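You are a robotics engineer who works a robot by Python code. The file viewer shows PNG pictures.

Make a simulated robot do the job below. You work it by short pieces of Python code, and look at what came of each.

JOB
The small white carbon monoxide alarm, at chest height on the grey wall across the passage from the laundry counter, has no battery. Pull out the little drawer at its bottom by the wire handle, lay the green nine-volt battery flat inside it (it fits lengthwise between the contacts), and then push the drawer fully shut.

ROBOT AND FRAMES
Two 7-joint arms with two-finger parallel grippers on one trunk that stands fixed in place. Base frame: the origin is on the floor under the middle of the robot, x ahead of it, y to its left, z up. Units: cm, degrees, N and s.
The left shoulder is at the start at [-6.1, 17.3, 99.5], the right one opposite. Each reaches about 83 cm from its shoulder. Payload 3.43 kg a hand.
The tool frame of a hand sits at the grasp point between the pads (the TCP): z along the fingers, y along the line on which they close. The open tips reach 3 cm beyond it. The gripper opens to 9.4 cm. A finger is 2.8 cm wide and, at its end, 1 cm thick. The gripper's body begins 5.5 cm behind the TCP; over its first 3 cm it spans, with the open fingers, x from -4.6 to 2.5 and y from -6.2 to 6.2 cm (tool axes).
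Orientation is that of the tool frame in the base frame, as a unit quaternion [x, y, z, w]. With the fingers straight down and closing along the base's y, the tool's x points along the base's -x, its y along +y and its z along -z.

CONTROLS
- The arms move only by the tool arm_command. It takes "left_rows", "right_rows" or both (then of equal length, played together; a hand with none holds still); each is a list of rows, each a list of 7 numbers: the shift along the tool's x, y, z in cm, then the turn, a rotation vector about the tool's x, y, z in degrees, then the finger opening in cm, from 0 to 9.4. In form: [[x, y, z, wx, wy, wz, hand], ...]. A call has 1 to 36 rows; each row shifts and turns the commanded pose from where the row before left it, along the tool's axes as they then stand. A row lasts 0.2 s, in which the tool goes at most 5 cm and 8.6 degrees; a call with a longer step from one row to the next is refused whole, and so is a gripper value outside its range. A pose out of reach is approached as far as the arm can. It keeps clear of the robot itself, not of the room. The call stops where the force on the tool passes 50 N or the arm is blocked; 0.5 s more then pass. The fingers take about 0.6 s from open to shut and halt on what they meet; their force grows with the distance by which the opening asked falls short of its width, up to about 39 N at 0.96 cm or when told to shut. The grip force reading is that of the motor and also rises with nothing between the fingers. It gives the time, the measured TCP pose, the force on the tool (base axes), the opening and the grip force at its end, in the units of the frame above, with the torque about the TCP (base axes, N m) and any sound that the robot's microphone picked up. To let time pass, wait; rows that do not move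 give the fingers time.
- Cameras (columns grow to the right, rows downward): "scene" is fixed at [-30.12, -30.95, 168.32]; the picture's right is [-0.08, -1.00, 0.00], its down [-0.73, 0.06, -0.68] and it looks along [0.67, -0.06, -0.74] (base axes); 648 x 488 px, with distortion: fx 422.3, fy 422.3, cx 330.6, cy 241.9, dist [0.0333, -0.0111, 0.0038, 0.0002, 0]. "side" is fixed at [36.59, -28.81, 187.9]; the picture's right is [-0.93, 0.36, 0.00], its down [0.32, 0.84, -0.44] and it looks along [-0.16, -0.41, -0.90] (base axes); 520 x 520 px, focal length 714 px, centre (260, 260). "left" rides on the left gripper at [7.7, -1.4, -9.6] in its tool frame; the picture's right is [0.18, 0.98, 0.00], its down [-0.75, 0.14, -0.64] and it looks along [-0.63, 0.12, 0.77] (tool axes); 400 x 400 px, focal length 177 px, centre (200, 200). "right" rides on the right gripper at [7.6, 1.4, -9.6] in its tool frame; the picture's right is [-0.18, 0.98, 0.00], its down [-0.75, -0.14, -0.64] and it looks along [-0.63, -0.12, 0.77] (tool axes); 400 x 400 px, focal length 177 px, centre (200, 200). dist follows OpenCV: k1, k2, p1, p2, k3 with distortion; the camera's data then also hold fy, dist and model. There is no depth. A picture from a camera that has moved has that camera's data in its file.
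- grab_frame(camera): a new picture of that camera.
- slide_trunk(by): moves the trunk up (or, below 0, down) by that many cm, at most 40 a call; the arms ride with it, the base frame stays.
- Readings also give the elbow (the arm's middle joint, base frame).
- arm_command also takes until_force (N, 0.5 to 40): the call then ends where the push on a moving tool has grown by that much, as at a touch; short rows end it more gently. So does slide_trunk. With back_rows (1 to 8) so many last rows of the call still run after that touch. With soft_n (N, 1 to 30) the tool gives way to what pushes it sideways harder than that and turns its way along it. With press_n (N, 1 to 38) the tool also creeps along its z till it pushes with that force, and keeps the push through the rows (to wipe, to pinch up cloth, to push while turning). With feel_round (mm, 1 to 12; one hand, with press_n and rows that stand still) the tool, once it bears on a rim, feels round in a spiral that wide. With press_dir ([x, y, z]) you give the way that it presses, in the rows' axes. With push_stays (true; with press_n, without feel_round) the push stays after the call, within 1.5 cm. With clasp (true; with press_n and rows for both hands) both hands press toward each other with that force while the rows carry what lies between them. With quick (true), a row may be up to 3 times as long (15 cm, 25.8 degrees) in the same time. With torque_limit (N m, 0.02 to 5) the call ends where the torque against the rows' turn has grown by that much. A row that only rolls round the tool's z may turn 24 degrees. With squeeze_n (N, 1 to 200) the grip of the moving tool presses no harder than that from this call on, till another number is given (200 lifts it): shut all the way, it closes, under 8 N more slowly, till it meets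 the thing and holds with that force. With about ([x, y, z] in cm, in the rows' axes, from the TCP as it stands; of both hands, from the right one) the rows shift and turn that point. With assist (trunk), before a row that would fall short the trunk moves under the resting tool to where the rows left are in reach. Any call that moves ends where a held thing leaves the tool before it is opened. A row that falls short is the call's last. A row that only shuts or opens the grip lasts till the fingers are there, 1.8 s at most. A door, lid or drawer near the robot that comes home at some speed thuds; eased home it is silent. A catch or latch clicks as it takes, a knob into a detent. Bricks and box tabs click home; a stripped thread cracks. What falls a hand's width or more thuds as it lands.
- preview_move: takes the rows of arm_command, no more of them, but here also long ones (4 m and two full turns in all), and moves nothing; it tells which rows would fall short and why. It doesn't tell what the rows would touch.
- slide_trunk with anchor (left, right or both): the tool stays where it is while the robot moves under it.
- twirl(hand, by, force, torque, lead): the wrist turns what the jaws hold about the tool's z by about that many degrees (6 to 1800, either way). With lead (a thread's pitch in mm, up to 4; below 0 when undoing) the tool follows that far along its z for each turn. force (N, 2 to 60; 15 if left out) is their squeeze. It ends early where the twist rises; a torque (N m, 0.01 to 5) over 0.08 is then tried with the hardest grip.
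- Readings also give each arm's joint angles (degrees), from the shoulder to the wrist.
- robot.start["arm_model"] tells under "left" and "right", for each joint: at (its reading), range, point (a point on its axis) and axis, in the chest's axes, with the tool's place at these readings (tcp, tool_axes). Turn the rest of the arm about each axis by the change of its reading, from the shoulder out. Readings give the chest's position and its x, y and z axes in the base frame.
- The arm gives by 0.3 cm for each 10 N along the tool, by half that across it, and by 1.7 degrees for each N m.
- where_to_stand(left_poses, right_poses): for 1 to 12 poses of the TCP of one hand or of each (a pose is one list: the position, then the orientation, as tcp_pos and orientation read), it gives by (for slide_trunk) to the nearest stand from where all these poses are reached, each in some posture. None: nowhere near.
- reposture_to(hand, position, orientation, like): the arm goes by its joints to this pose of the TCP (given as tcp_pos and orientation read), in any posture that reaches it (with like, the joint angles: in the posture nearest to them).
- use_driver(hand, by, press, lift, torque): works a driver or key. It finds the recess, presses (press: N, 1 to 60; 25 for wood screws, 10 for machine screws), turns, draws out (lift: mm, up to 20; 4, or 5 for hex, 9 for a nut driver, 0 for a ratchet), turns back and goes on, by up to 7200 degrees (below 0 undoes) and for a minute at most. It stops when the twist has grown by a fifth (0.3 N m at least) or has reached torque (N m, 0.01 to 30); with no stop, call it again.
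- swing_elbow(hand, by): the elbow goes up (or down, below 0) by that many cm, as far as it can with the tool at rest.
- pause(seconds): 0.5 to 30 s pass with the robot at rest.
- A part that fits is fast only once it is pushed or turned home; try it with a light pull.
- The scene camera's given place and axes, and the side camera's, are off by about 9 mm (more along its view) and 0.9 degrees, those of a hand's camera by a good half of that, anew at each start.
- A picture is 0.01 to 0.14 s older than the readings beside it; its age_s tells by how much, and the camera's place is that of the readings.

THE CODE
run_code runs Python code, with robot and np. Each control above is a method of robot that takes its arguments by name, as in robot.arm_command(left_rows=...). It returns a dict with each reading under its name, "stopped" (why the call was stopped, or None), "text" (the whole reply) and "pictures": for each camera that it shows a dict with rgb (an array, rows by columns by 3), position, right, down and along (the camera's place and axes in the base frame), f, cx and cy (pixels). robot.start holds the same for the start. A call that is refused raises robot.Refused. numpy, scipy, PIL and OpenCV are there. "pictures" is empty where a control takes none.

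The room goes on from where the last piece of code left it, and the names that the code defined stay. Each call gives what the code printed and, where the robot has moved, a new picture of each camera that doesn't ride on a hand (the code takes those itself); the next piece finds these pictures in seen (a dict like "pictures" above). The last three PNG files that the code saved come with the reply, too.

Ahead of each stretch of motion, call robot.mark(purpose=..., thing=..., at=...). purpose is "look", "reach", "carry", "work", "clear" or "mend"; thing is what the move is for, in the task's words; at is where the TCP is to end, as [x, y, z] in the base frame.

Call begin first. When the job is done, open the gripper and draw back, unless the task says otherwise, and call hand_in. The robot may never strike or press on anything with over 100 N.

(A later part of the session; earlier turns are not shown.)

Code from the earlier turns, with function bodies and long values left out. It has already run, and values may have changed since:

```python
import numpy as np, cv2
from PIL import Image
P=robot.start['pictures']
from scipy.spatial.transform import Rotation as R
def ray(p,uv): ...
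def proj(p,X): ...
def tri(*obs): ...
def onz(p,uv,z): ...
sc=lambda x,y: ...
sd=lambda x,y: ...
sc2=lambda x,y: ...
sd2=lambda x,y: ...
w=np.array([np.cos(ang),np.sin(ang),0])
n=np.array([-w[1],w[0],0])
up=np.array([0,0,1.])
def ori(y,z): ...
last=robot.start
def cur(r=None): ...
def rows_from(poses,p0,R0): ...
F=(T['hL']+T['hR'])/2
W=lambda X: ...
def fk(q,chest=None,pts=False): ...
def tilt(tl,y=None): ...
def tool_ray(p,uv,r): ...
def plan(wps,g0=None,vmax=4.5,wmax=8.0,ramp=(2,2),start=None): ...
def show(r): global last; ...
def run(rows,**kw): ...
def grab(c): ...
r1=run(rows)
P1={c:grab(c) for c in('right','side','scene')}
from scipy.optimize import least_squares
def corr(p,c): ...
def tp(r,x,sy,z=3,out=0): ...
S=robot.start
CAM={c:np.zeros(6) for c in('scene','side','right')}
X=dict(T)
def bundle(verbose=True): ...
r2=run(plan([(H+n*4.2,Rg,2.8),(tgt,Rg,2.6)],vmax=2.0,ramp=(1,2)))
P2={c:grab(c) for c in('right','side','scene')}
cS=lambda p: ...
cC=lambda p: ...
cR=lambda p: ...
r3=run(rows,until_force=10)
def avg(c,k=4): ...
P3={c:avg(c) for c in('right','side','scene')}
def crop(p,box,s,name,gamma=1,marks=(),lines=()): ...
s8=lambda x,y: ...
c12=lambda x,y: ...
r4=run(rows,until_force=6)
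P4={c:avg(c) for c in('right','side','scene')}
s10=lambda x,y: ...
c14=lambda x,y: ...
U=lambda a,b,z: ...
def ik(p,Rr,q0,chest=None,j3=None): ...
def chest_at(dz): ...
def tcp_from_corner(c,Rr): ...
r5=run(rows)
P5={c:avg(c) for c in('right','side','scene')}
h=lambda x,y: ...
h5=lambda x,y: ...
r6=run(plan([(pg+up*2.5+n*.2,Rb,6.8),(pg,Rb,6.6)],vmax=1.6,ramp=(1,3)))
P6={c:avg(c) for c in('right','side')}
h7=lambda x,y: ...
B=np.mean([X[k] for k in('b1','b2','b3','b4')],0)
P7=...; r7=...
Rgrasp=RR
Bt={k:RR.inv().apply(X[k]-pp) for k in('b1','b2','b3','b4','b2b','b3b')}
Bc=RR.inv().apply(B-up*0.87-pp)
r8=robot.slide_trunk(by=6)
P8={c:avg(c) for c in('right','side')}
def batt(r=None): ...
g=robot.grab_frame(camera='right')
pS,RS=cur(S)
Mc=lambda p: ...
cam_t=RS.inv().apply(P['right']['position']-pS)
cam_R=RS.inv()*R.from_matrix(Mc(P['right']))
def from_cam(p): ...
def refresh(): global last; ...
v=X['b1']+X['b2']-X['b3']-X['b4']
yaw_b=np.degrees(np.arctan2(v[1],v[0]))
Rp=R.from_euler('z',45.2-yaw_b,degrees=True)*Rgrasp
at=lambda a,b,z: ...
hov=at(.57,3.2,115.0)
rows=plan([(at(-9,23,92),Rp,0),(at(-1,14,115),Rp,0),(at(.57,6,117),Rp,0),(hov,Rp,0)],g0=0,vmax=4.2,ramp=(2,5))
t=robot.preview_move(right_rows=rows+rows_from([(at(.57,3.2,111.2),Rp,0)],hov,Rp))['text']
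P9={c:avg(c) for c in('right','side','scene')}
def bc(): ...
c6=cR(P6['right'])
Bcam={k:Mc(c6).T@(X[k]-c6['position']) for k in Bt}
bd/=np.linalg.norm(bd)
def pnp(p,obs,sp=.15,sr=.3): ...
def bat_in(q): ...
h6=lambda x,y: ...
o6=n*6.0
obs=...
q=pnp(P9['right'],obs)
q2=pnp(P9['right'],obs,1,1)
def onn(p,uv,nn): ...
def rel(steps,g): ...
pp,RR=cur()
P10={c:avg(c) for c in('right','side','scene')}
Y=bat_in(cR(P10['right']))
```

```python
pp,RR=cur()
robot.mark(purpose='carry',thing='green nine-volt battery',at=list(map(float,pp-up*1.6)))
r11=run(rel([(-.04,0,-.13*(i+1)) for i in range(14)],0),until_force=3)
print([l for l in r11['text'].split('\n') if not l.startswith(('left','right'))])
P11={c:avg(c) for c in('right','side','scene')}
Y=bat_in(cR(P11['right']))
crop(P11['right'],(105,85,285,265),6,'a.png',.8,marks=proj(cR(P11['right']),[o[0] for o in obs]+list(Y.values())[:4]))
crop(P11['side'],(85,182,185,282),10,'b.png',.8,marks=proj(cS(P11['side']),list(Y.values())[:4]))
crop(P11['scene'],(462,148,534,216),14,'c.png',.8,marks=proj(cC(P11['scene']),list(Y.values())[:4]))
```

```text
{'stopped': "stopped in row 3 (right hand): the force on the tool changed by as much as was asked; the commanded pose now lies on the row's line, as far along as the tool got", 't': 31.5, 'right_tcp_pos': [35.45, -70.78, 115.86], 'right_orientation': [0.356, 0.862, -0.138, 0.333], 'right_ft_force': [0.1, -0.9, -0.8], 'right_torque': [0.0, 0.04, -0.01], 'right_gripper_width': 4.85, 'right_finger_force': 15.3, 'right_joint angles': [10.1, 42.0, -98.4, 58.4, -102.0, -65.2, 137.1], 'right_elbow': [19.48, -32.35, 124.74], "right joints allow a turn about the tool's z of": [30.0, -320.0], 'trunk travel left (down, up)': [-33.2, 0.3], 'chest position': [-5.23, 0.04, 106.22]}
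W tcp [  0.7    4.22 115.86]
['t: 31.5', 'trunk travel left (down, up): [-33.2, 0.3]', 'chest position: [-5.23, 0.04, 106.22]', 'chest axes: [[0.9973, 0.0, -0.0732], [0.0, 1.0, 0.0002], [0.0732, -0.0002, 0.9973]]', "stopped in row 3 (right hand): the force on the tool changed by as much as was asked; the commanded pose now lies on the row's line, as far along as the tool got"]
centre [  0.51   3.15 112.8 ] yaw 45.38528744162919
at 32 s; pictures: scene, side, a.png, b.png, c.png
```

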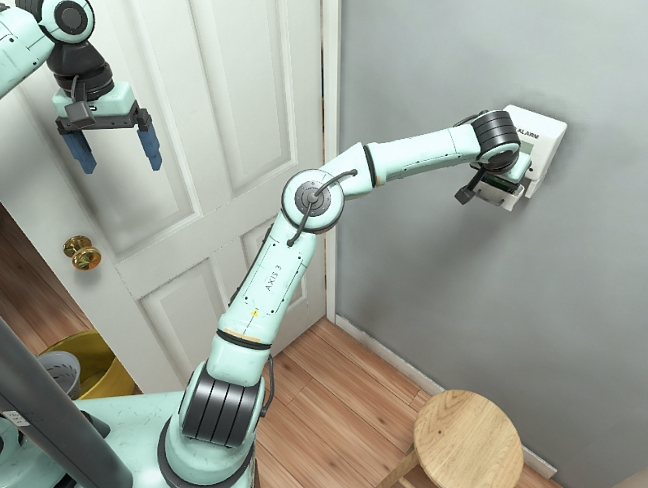

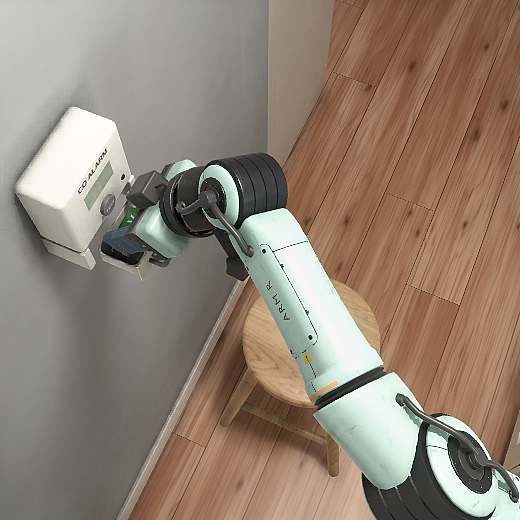

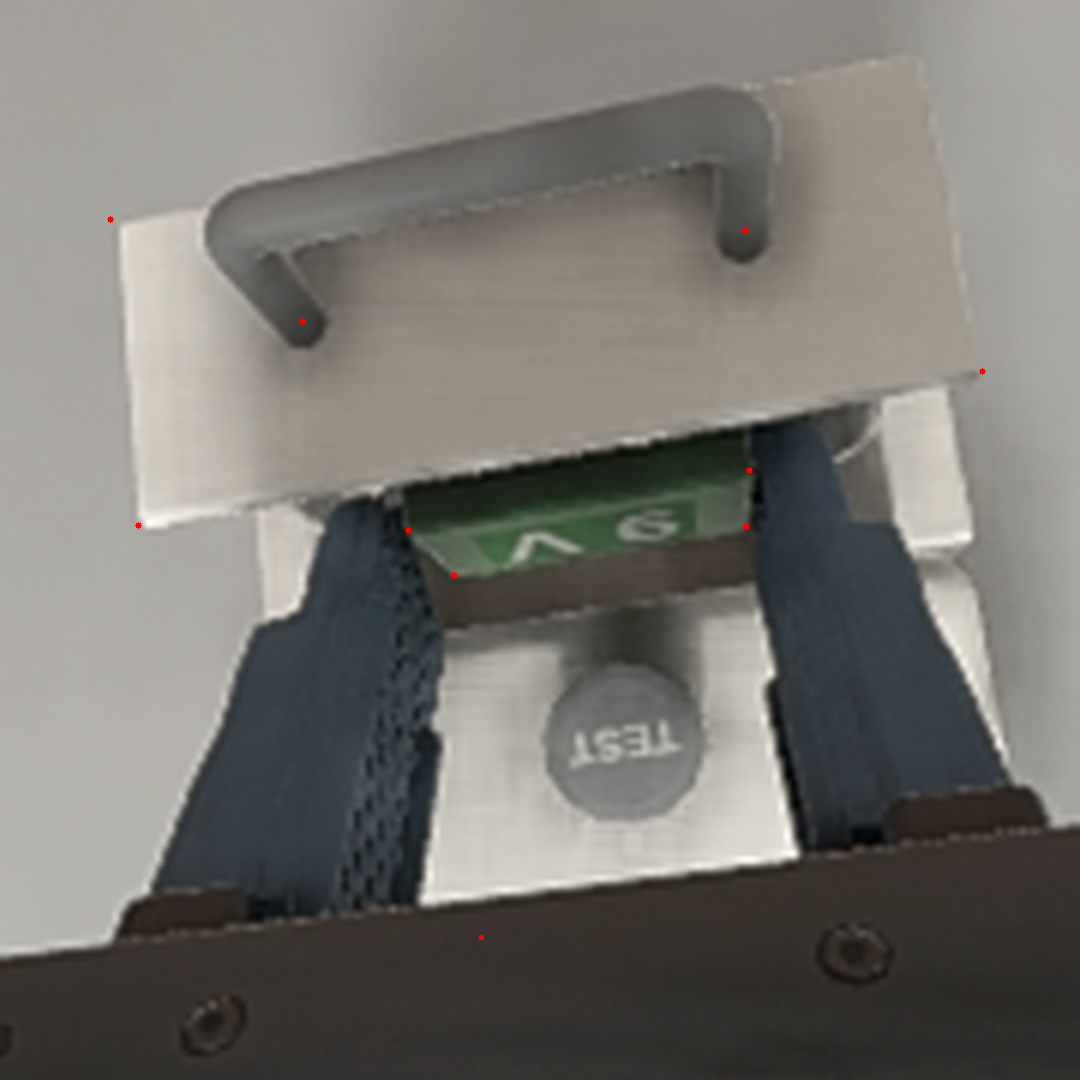

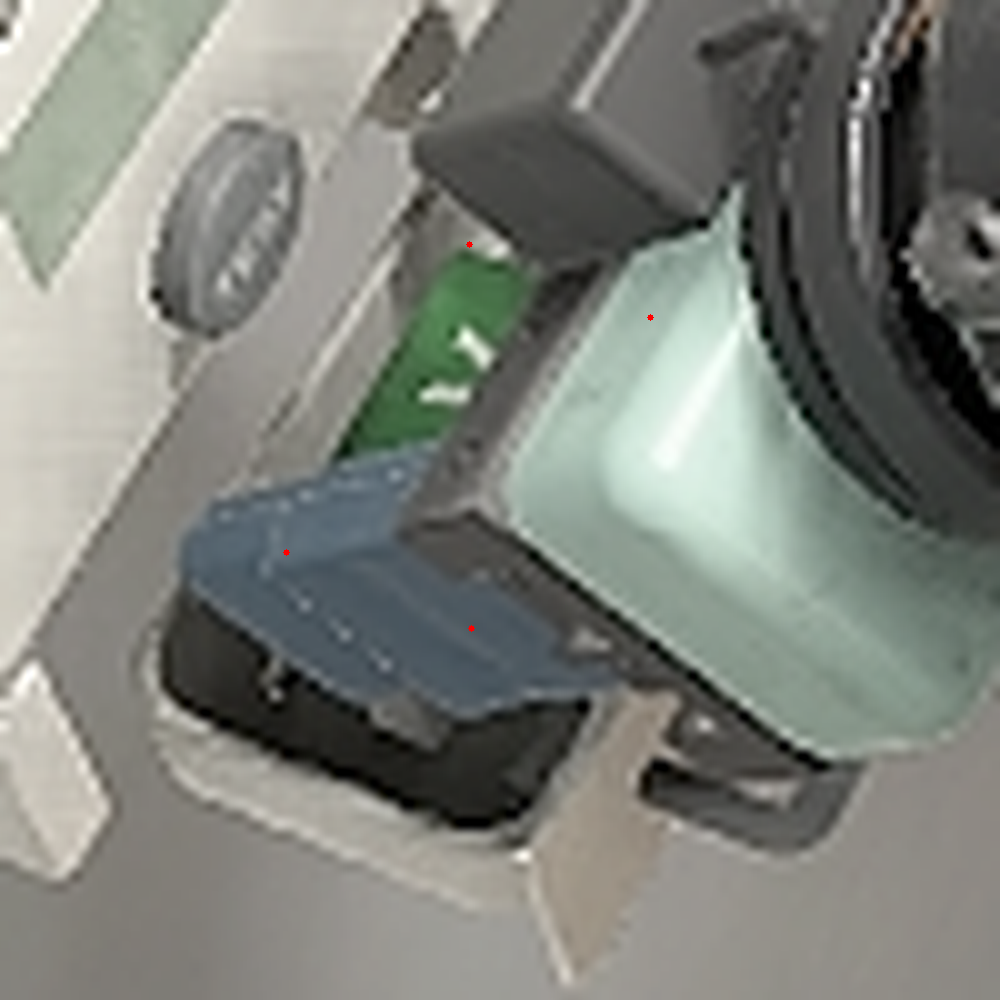

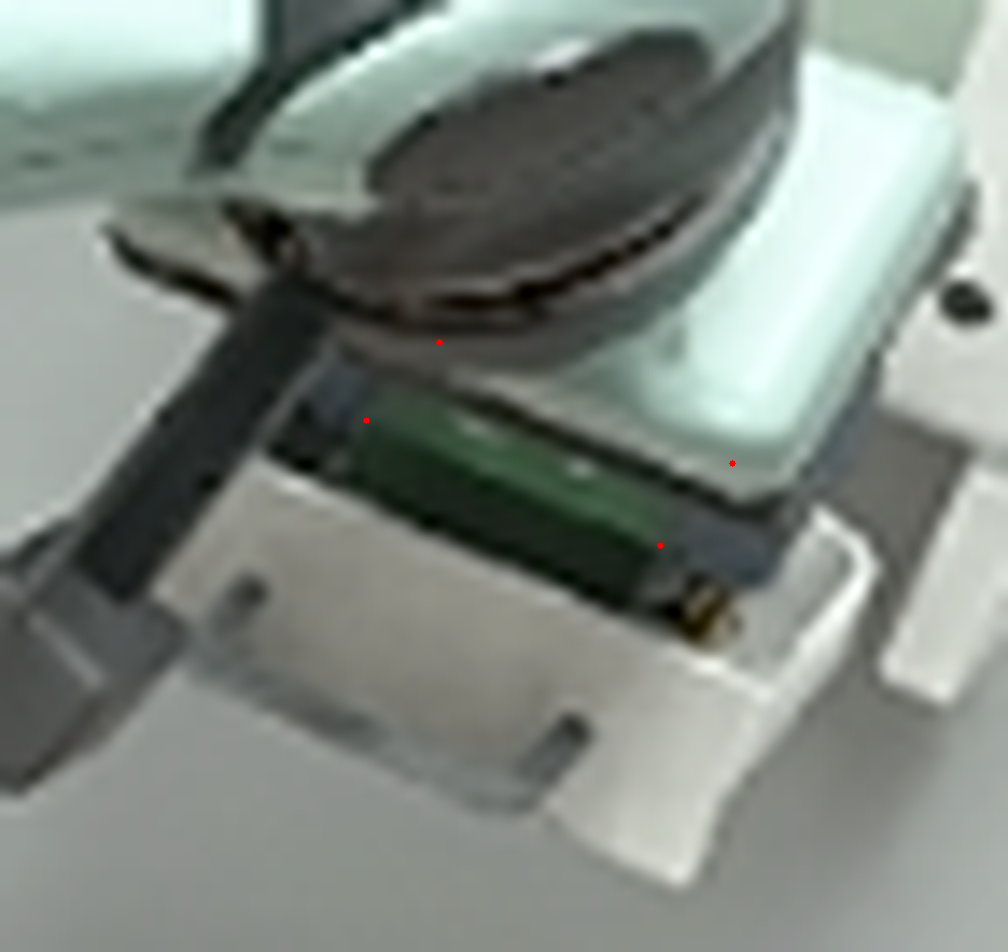

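```python
pp,RR=cur()
robot.mark(purpose='carry',thing='green nine-volt battery',at=list(map(float,pp-up*1.55)))
r12=run(rel([(0,0.02,-.12*(i+1)) for i in range(14)],0),until_force=5)
P12={c:avg(c) for c in('right','side','scene')}
Y=bat_in(cR(P12['right']))
crop(P12['right'],(105,85,285,265),6,'a.png',.8,marks=proj(cR(P12['right']),[o[0] for o in obs]+list(Y.values())[:4]))
crop(P12['side'],(85,182,185,282),10,'b.png',.8,marks=proj(cS(P12['side']),list(Y.values())[:4]))
crop(P12['scene'],(462,148,534,216),14,'c.png',.8,marks=proj(cC(P12['scene']),list(Y.values())[:4]))
```

```text
{'stopped': "stopped in row 8 (right hand): the force on the tool changed by as much as was asked; the commanded pose now lies on the row's line, as far along as the tool got", 't': 33.7, 'right_tcp_pos': [35.16, -70.8, 115.25], 'right_orientation': [0.355, 0.862, -0.138, 0.334], 'right_ft_force': [0.0, -1.4, 0.1], 'right_torque': [0.0, 0.0, -0.04], 'right_gripper_width': 4.85, 'right_finger_force': 15.2, 'right_joint angles': [10.0, 42.2, -98.1, 59.5, -101.7, -64.5, 136.3], 'right_elbow': [19.7, -32.51, 124.45], "right joints allow a turn about the tool's z of": [30.0, -320.0], 'trunk travel left (down, up)': [-33.2, 0.3], 'chest position': [-5.24, 0.05, 106.22]}
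W tcp [  0.48   4.41 115.25]
centre [  0.47   3.06 112.19] yaw 45.2655411901112
at 34 s; pictures: scene, side, a.png, b.png, c.png
```

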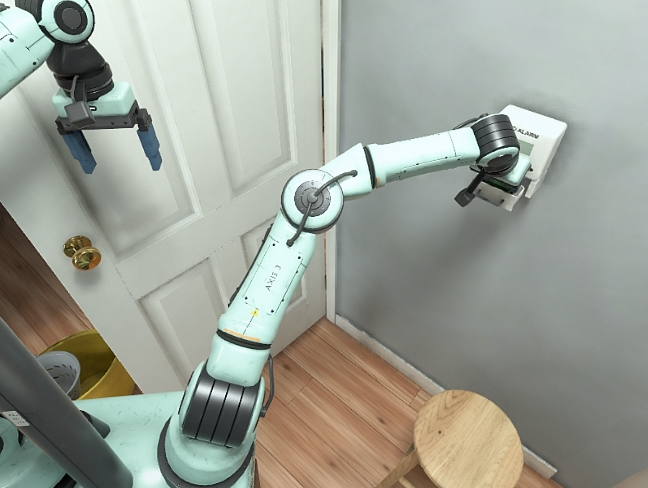

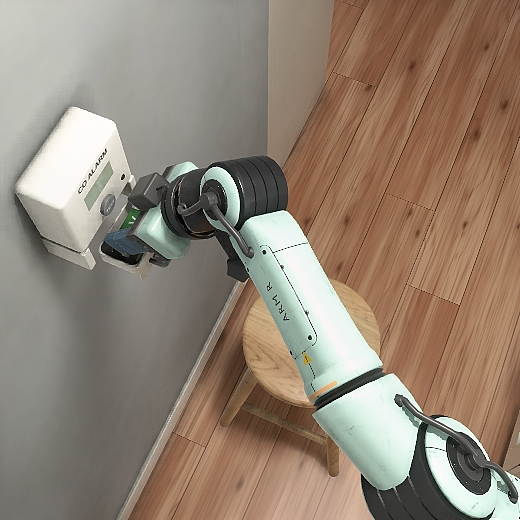

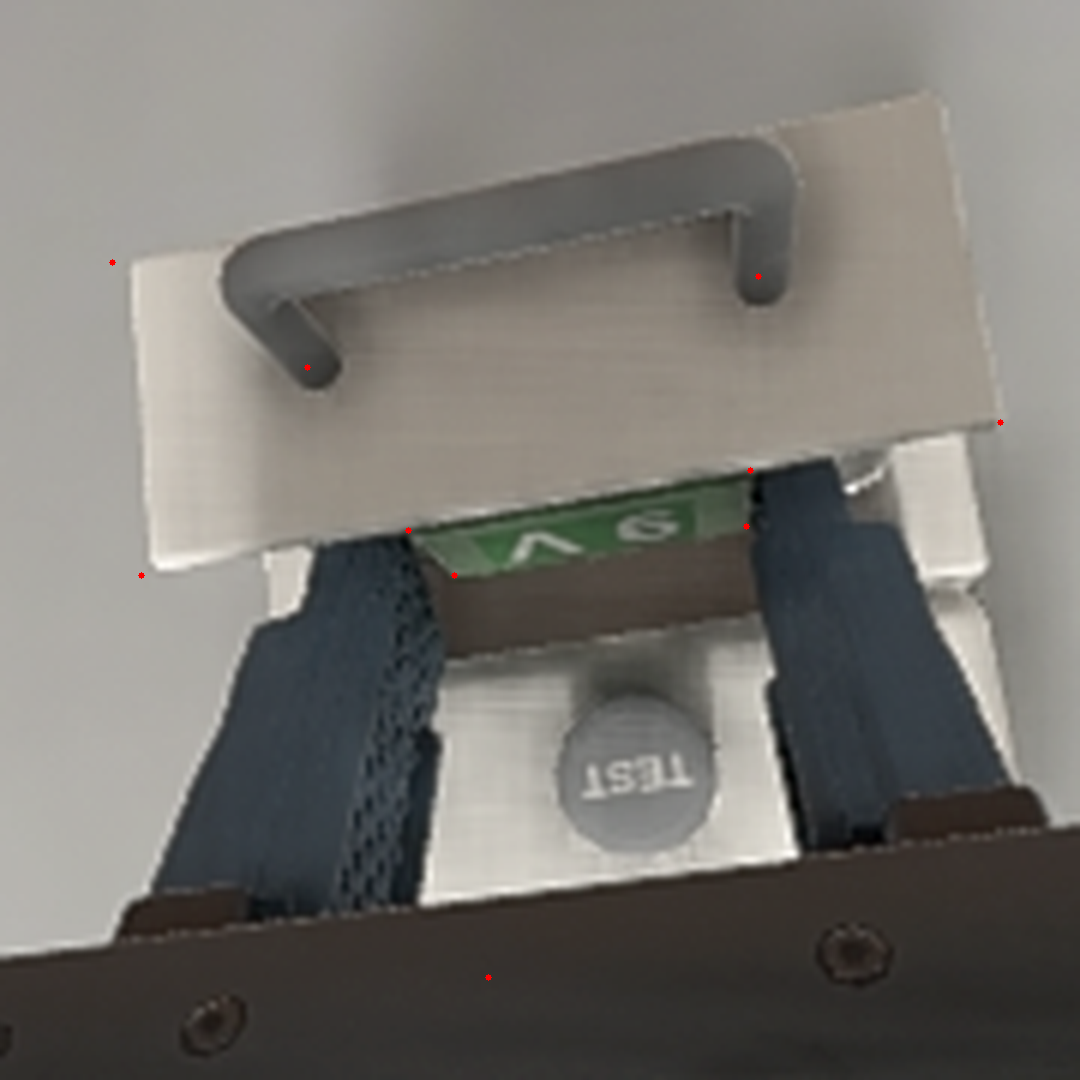

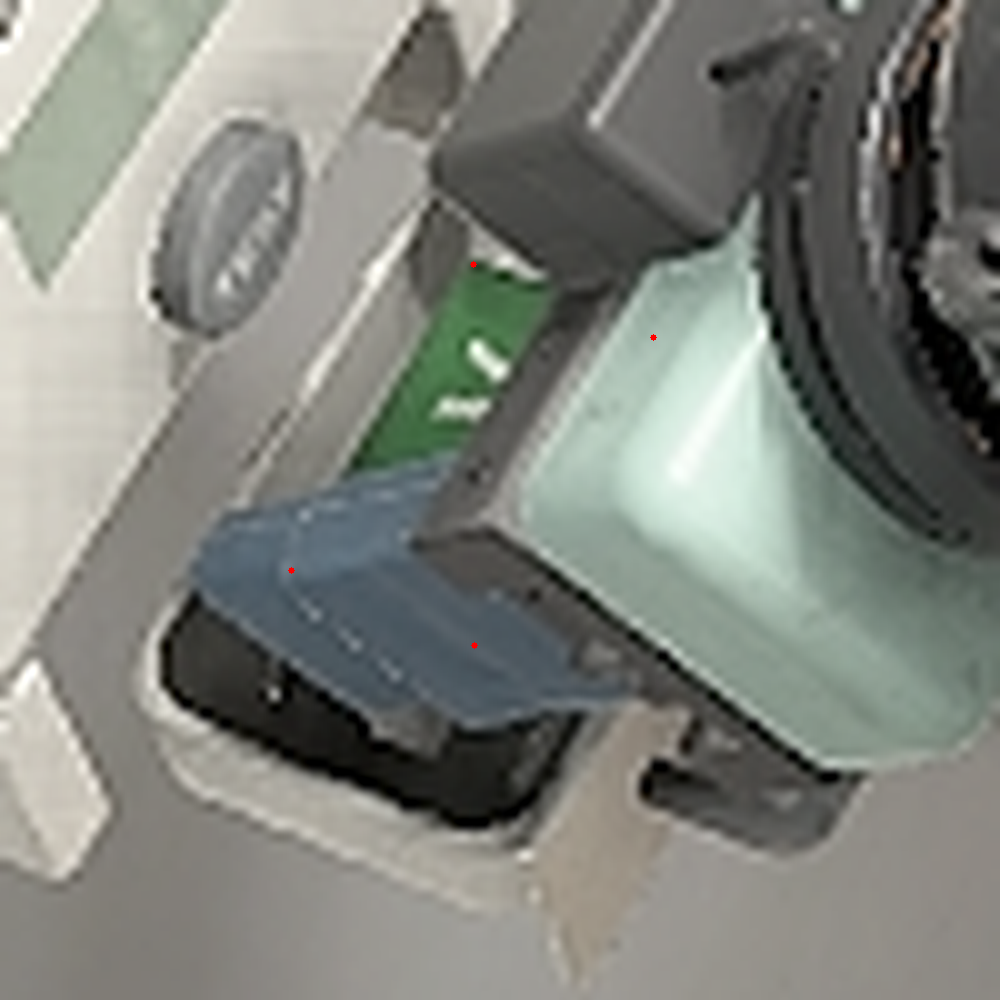

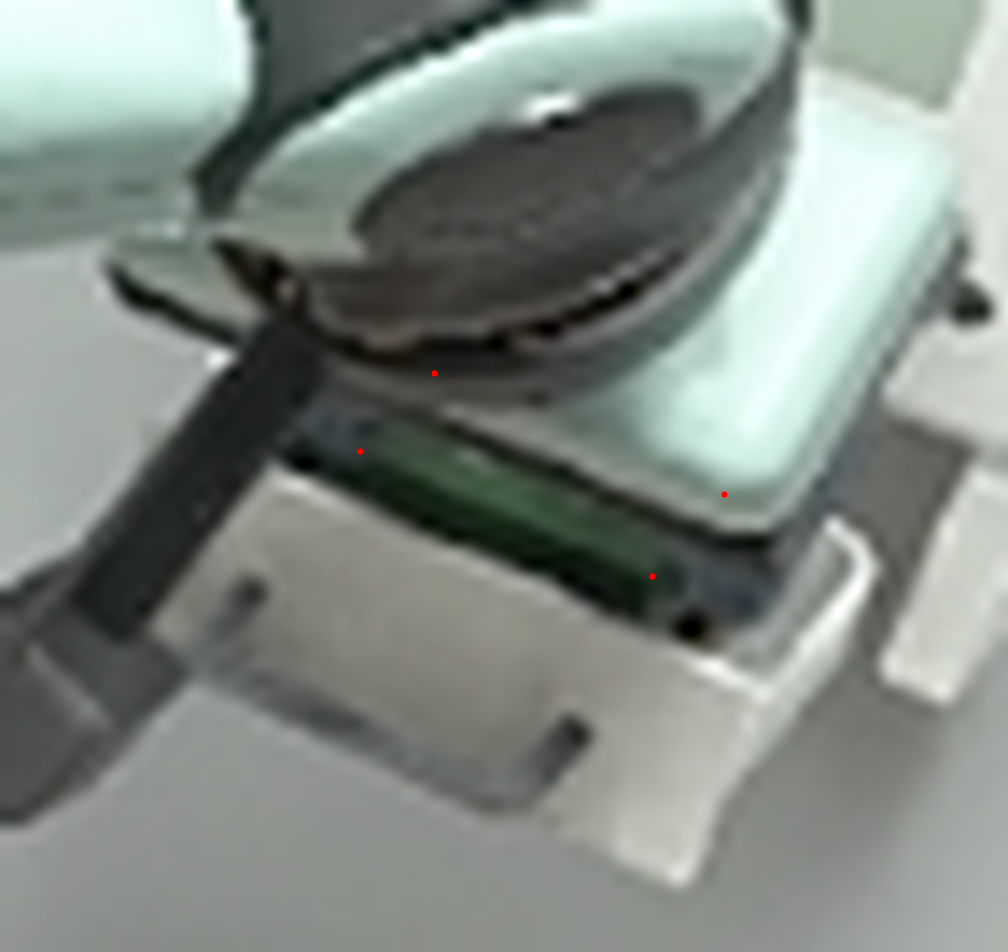

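```python
h6b=lambda x,y:np.array((105+x/6,85+y/6))
mod=[X['drBR']+o6,X['drTR']+o6+n*.12,X['drTL']+o6+n*.12,X['drBL']+o6+n*.05,X['hR']+o6-n*.1,X['hL']+o6-n*.1,U(.57,.8,116.55)]
Q={}
for nm,P_,uv in(('10',P10,[(110,226),(131,524),(966,370),(907,51),(294,329),(730,243),(617,738)]),('11',P11,[(118,224),(139,525),(979,371),(919,53),(303,329),(742,243),(626,741)]),('12',P12,[(131,261),(152,568),(1002,422),(939,90),(317,370),(761,287),(637,773)])):
    Q[nm]=pnp(P_['right'],[(m,h6b(*u)) for m,u in zip(mod,uv)]);Y=bat_in(Q[nm])
from scipy.ndimage import map_coordinates
def warp(p,z,ws,ns):
    g=np.array([[U(a,b,z) for a in ws] for b in ns]);uv=proj(p,g.reshape(-1,3))-.5
    return np.stack([map_coordinates(p['rgb'][...,c].astype(float),[uv[:,1],uv[:,0]],order=3) for c in range(3)],1).reshape(len(ns),len(ws),3)
ns=np.arange(0.5,6,.08)
pr=warp(cS(P5['side']),111.25,np.arange(-1.5,2.5,.05),ns).mean((1,2))
print([(round(a,2),int(b)) for a,b in zip(ns.tolist(),pr)])
ns=np.arange(1.3,2.5,.06)
pr=warp(cS(P12['side']),113.05,np.arange(-1.2,.8,.05),ns).mean(1)
print([(round(a,2),int(b[0])) for a,b in zip(ns.tolist(),pr)])
ws=np.arange(5.5,-4.5,-.01);ns=np.arange(0,7,.01)
for nm,p,z in(('a.png',P5,111.25),('b.png',P5,111.85),('c.png',P12,113.05)):
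    im=np.clip(warp(cS(p['side']),z,ws[::2],ns[::2]),0,255);im=(255*(im/255)**(1.8 if p is P5 else .9)).astype(np.uint8);im=cv2.resize(im,None,fx=2,fy=2)
    for a in range(-4,6):
        for b in range(0,7): cv2.circle(im,(int((5.5-a)*100),b*100),2,(255,0,0),-1)
    c=W(Y['c']);cv2.rectangle(im,(int((5.5-c[0]-2.425)*100),int((c[1]-1.32)*100)),(int((5.5-c[0]+2.425)*100),int((c[1]+1.32)*100)),(0,0,255),1)
    Image.fromarray(im).save(nm)
```

```text
pnp [ 0.01 -0.03 -0.05 -0.07 -0.07 -0.04] [-0.53 -0.22  0.69  0.44 -0.09  0.78 -0.84  0.32  0.31 -0.71  0.38 -1.35
  0.14  0.94]
centre [  0.64   3.3  112.86] yaw 45.215591004334655
pnp [ 0.01 -0.02 -0.11 -0.03 -0.07 -0.05] [-0.54  0.02  0.67  0.41  0.    0.85 -0.7   0.03  0.34 -0.69  0.39 -1.27
 -0.21  0.84]
centre [  0.52   3.26 112.81] yaw 45.321851016845116
pnp [-0.05  0.02 -0.18 -0.15 -0.11 -0.2 ] [-0.8   0.25  0.49  0.45 -0.05  0.2  -0.44  0.57  0.25 -0.63  0.41 -1.44
  0.04  0.93]
centre [  0.39   3.23 112.27] yaw 45.16525146426856
[(0.5, 226), (0.58, 222), (0.66, 217), (0.74, 210), (0.82, 208), (0.9, 211), (0.98, 211), (1.06, 206), (1.14, 200), (1.22, 205), (1.3, 217), (1.38, 206), (1.46, 192), (1.54, 216), (1.62, 244), (1.7, 248), (1.78, 199), (1.86, 154), (1.94, 196), (2.02, 238), (2.1, 232), (2.18, 225), (2.26, 226), (2.34, 228), (2.42, 230), (2.5, 231), (2.58, 232), (2.66, 233), (2.74, 233), (2.82, 233), (2.9, 234), (2.98, 234), (3.06, 235), (3.14, 235), (3.22, 235), (3.3, 236), (3.38, 236), (3.46, 236), (3.54, 236), (3.62, 236), (3.7, 236), (3.78, 237), (3.86, 237), (3.94, 236), (4.02, 234), (4.1, 234), (4.18, 233), (4.26, 232), (4.34, 231), (4.42, 231), (4.5, 230), (4.58, 230), (4.66, 228), (4.74, 221), (4.82, 222), (4.9, 245), (4.98, 248), (5.06, 143), (5.14, 61), (5.22, 154), (5.3, 248), (5.38, 252), (5.46, 246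), (5.54, 247), (5.62, 234), (5.7, 224), (5.78, 225), (5.86, 225), (5.94, 223)]
[(1.3, 119), (1.36, 116), (1.42, 116), (1.48, 112), (1.54, 107), (1.6, 108), (1.66, 115), (1.72, 107), (1.78, 78), (1.84, 54), (1.9, 52), (1.96, 58), (2.02, 57), (2.08, 55), (2.14, 55), (2.2, 52), (2.26, 47), (2.32, 54), (2.38, 75), (2.44, 89)]
at 34 s; pictures: a.png, b.png, c.png
```

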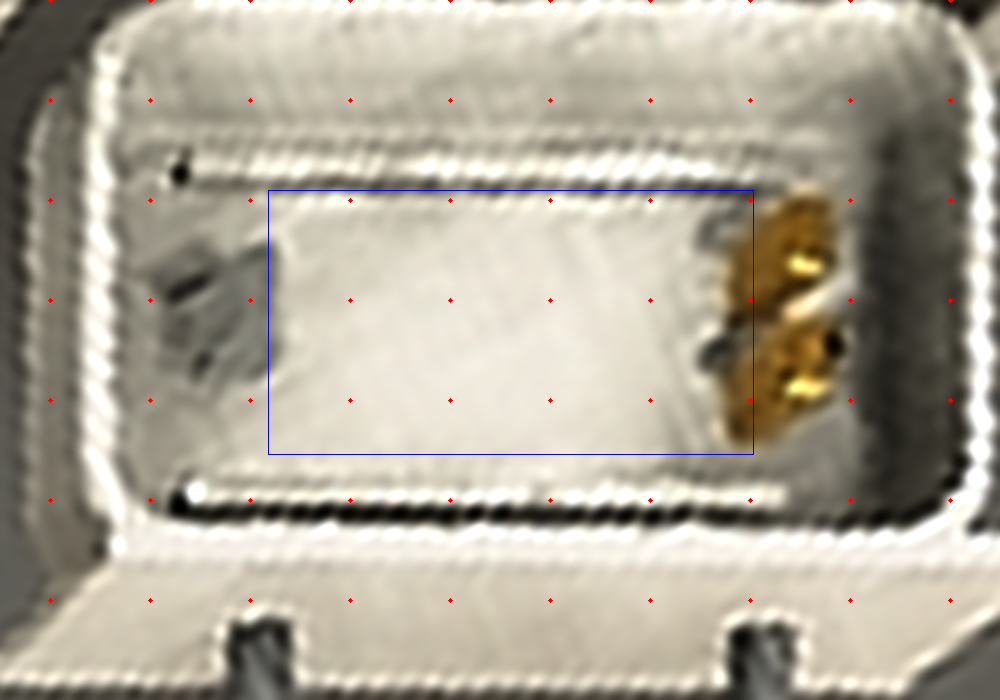

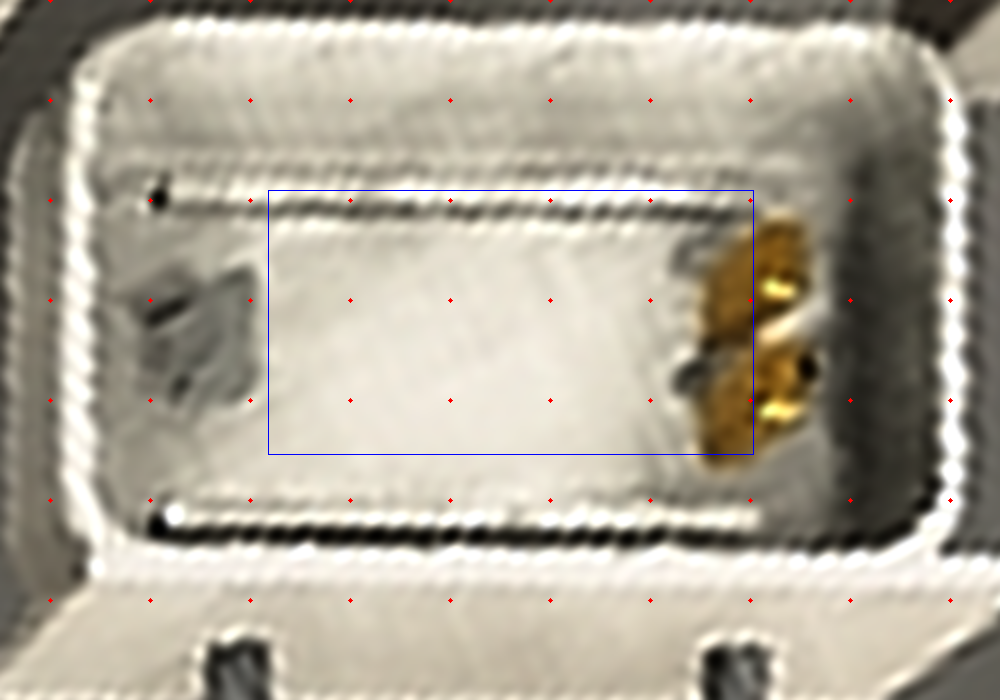

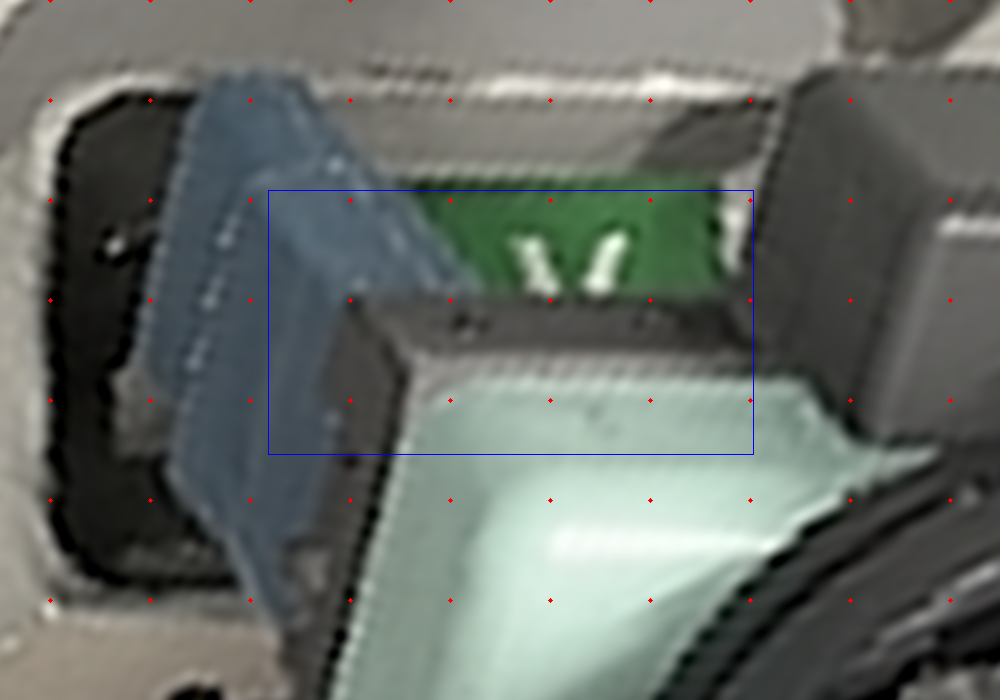

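```python
robot.mark(purpose='clear',thing='green nine-volt battery',at=last['right_tcp_pos'])
r13=run([[0,0,0,0,0,0,5.6]])
print([l for l in r13['text'].split('\n') if not l.startswith(('left','right'))])
P13={c:avg(c) for c in('right','side','scene')}
crop(P13['right'],(105,85,285,265),6,'a.png',.8)
def rect(p,z,nm,g=.9):
    im=np.clip(warp(cS(p['side']),z,ws[::2],ns[::2]),0,255);im=(255*(im/255)**g).astype(np.uint8);im=cv2.resize(im,None,fx=2,fy=2)
    for a in range(-4,6):
        for b in range(0,7): cv2.circle(im,(int((5.5-a)*100),b*100),2,(255,0,0),-1)
    Image.fromarray(im).save(nm)
rect(P13,112.25,'b.png')
crop(P13['scene'],(462,148,534,216),14,'c.png',.8)
```

```text
{'stopped': None, 't': 34.2, 'right_tcp_pos': [35.34, -70.78, 115.35], 'right_orientation': [0.356, 0.862, -0.138, 0.333], 'right_ft_force': [0.3, 0.9, 0.4], 'right_mean force': [-0.25, -0.17, 0.26], 'right_torque': [0.0, -0.01, -0.02], 'right_gripper_width': 5.61, 'right_finger_force': 0.0, 'right_joint angles': [9.7, 42.3, -98.2, 59.6, -101.7, -64.4, 136.4], 'right_elbow': [19.57, -31.9, 124.52], "right joints allow a turn about the tool's z of": [30.0, -320.0], 'trunk travel left (down, up)': [-33.2, 0.3], 'chest position': [-5.21, 0.07, 106.23]}
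W tcp [  0.62   4.29 115.35]
['t: 34.2', 'trunk travel left (down, up): [-33.2, 0.3]', 'chest position: [-5.21, 0.07, 106.23]', 'chest axes: [[0.9973, 0.0, -0.0731], [0.0, 1.0, -0.0001], [0.0731, 0.0001, 0.9973]]']
at 34 s; pictures: scene, side, a.png, b.png, c.png
```

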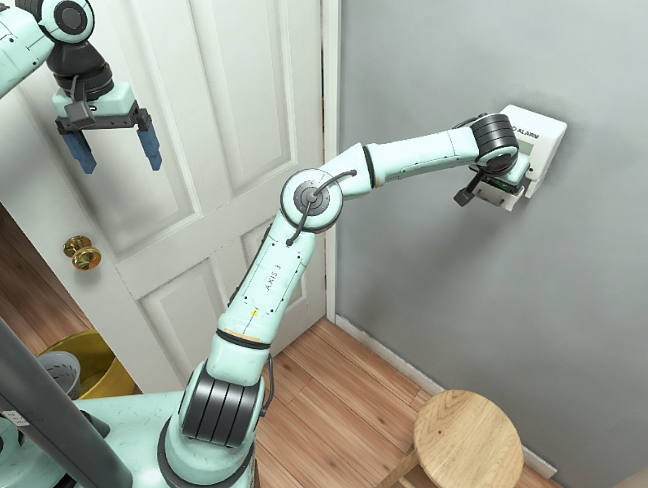

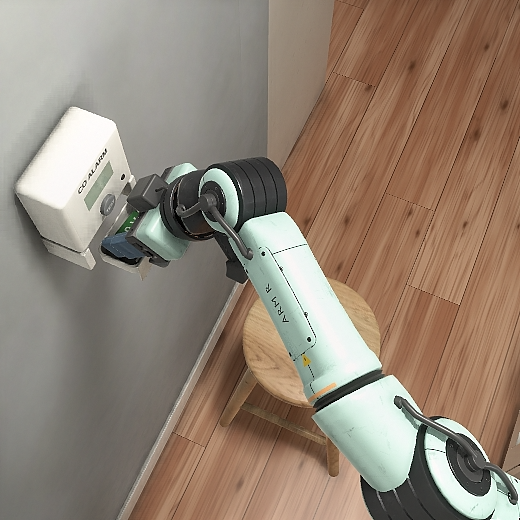

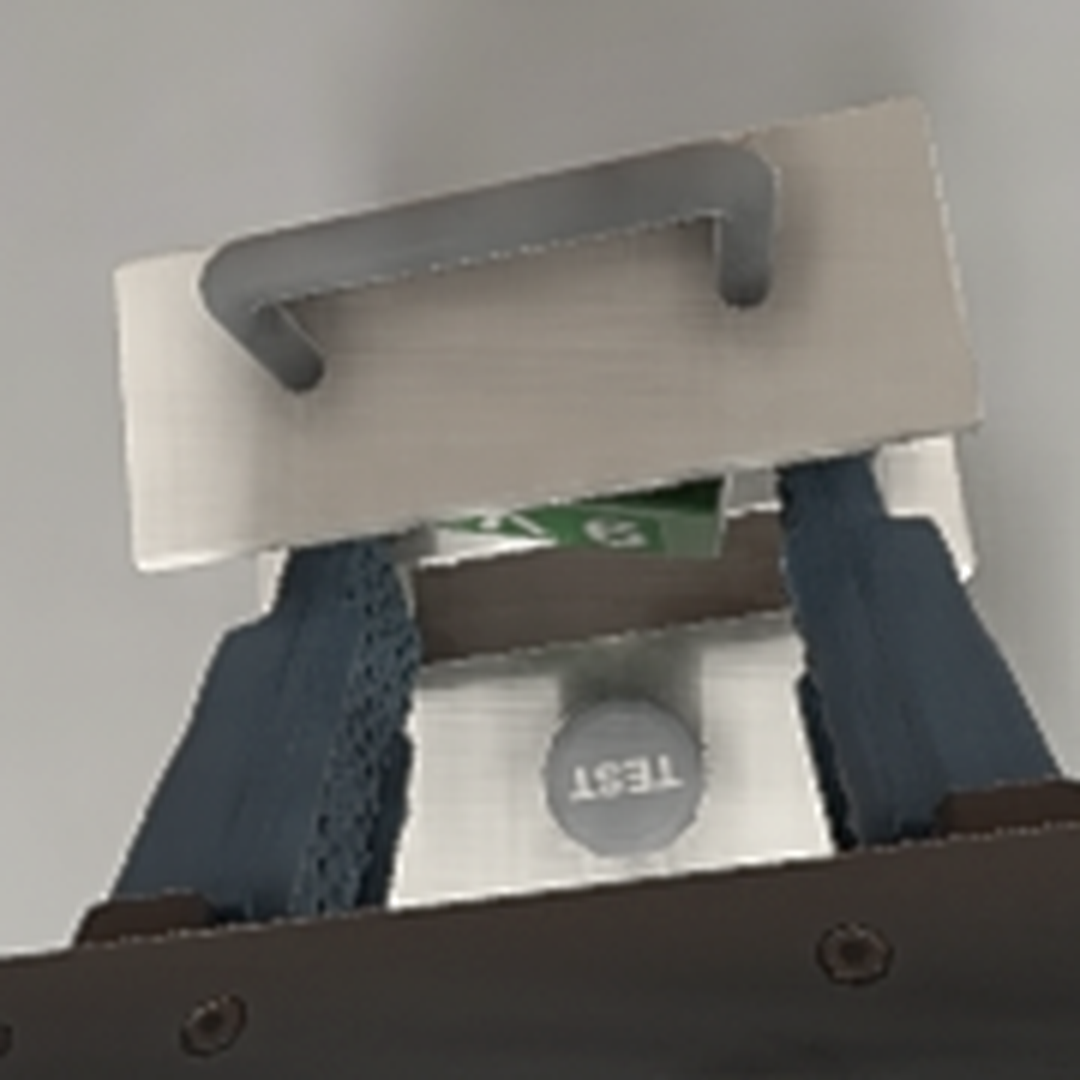

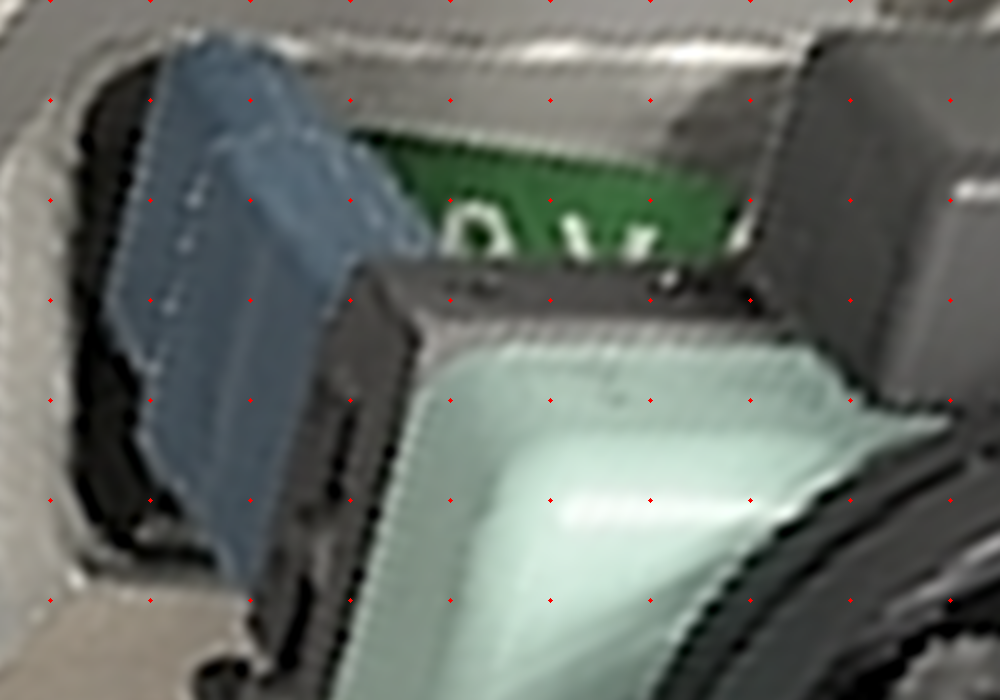

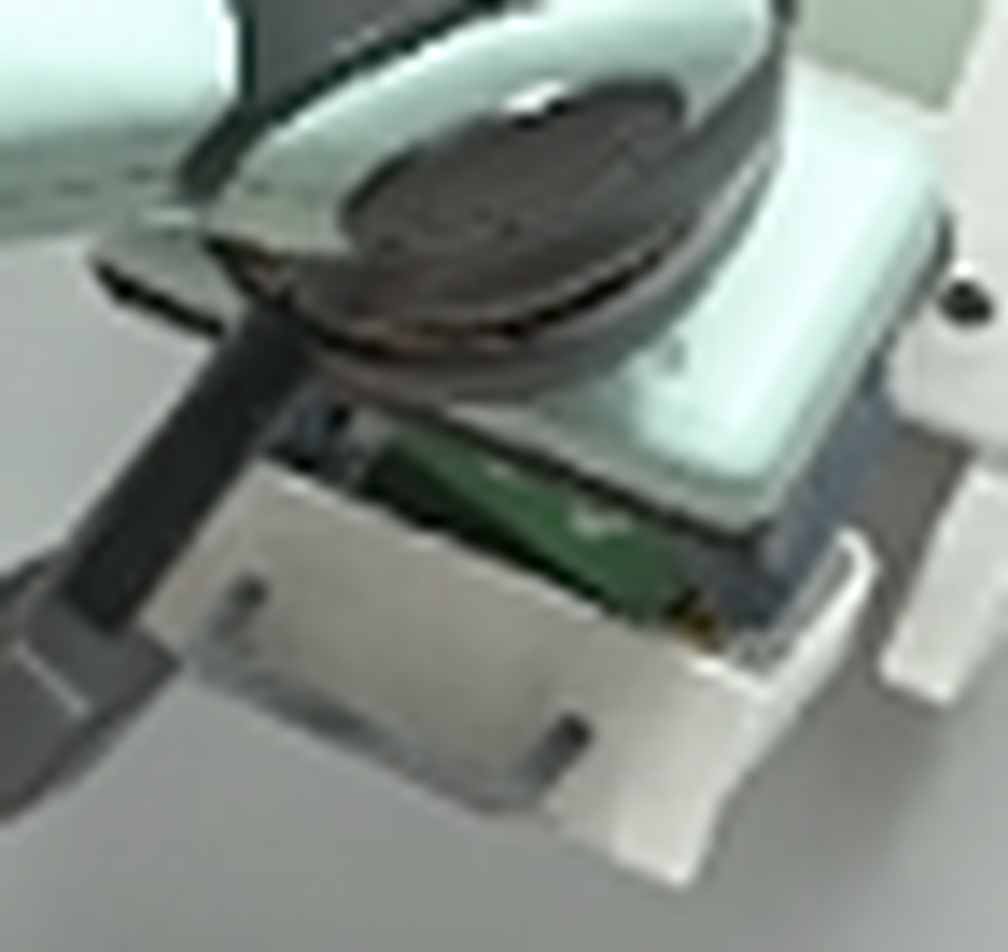

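```python
q=pnp(P13['right'],[(m,h6b(*u)) for m,u in zip(mod,[(113,267),(135,574),(983,424),(921,92),(303,373),(744,289),(626,778)])]);Y=bat_in(q)
print('raised end',W(onn(q,h6b(720,557),1.95)),W(onn(q,h6b(722,513),4.35)),'along',W(onn(q,h6b(500,537),1.95)))
print('test',[W(v) if i==0 else v for i,v in enumerate(tri((q,h6b(626,778)),(cS(P5['side']),s10(252,237)),(cC(P4['scene']),c14(685,72))))])
qq=dict(q);M0=Mc(q)@R.from_rotvec(np.radians(CAM['right'][3:])).as_matrix().T;qq['right'],qq['down'],qq['along']=M0.T;qq['position']=q['position']-M0@CAM['right'][:3]
pp,RR=from_cam(qq);print('tcp',W(pp),'low corner',W(pp+RR.apply([1.4,0,3])),'upper',W(pp+RR.apply([-1.4,0,3])))
print('upper corner seen',[W(v) if i==0 else v for i,v in enumerate(tri((Q['12'],h6b(757,570)),(cS(P12['side']),s10(222,515))))])
```

```text
pnp [ 0.02 -0.03 -0.02 -0.08 -0.09  0.05] [-0.44 -0.06  0.62  0.12  0.1   0.35 -0.43  0.8  -0.14 -0.49  0.32 -1.21
 -0.04  0.6 ]
centre [  0.58   3.21 112.25] yaw 45.1953503107281
raised end [  2.52   1.95 113.51] [  2.56   4.35 113.58] along [ -0.74   1.95 112.63]
test [array([  0.56,   0.79, 116.49]), array([0.03, 0.01, 0.03])]
tcp [  0.62   4.37 115.36] low corner [  0.62   3.39 112.2 ] upper [  0.61   1.32 114.08]
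upper corner seen [array([  2.83,   1.01, 113.61]), array([0.08, 0.08])]
at 34 s; pictures: none, as the robot has not moved
```

```python
pp,RR=cur();cn=pp+RR.apply([1.4,0,3])
def cpose(a,b,c,dt,g):
    Rr=R.from_rotvec(-w*np.radians(dt))*RR
    return (cn+w*a+n*b+up*c-Rr.apply([1.4,0,3]),Rr,g)
print(np.degrees(np.arccos(-cpose(0,0,0,5,0)[1].apply([0,0,1])[2])))
poses=[cpose(0,0,.4,1,5.6),cpose(0,0,1.1,2.5,5.6),cpose(0,0,1.7,4,5.6),cpose(-.1,0,2.0,5,5.6),cpose(-.25,-.05,2.05,5,4.2),cpose(-.4,-.1,2.0,5,2.6),cpose(-.45,-.1,1.9,5,2.6)]
assert abs(np.degrees(np.arccos(-poses[-1][1].apply([0,0,1])[2]))-47)<1
robot.mark(purpose='reach',thing='raised end of the battery, to press it home',at=list(map(float,poses[-1][0])))
r14=run(rows_from(poses,pp,RR))
P14={c:avg(c) for c in('right','side','scene')}
pp,RR=from_cam(P14['right']);print('low corner',W(pp+RR.apply([1.4,0,3])),'upper',W(pp+RR.apply([-1.4,0,3])))
crop(P14['right'],(105,75,285,255),6,'a.png',.8,marks=proj(cR(P14['right']),mod))
crop(P14['side'],(85,182,185,282),10,'b.png',.8)
crop(P14['scene'],(462,148,534,216),14,'c.png',.8)
```

```text
47.26348090292576
{'stopped': None, 't': 36.3, 'right_tcp_pos': [34.89, -70.89, 117.02], 'right_orientation': [0.349, 0.847, -0.153, 0.37], 'right_ft_force': [0.5, -0.4, 0.3], 'right_torque': [-0.02, 0.01, 0.01], 'right_gripper_width': 3.23, 'right_finger_force': 0.1, 'right_joint angles': [5.9, 40.2, -99.4, 64.2, -99.5, -60.0, 131.8], 'right_elbow': [19.32, -31.3, 125.93], "right joints allow a turn about the tool's z of": [40.0, -320.0], 'trunk travel left (down, up)': [-33.2, 0.3], 'chest position': [-5.22, 0.06, 106.23]}
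W tcp [  0.23   4.54 117.02]
low corner [  0.03   3.36 114.02] upper [  0.01   1.46 116.07]
at 36 s; pictures: scene, side, a.png, b.png, c.png
```

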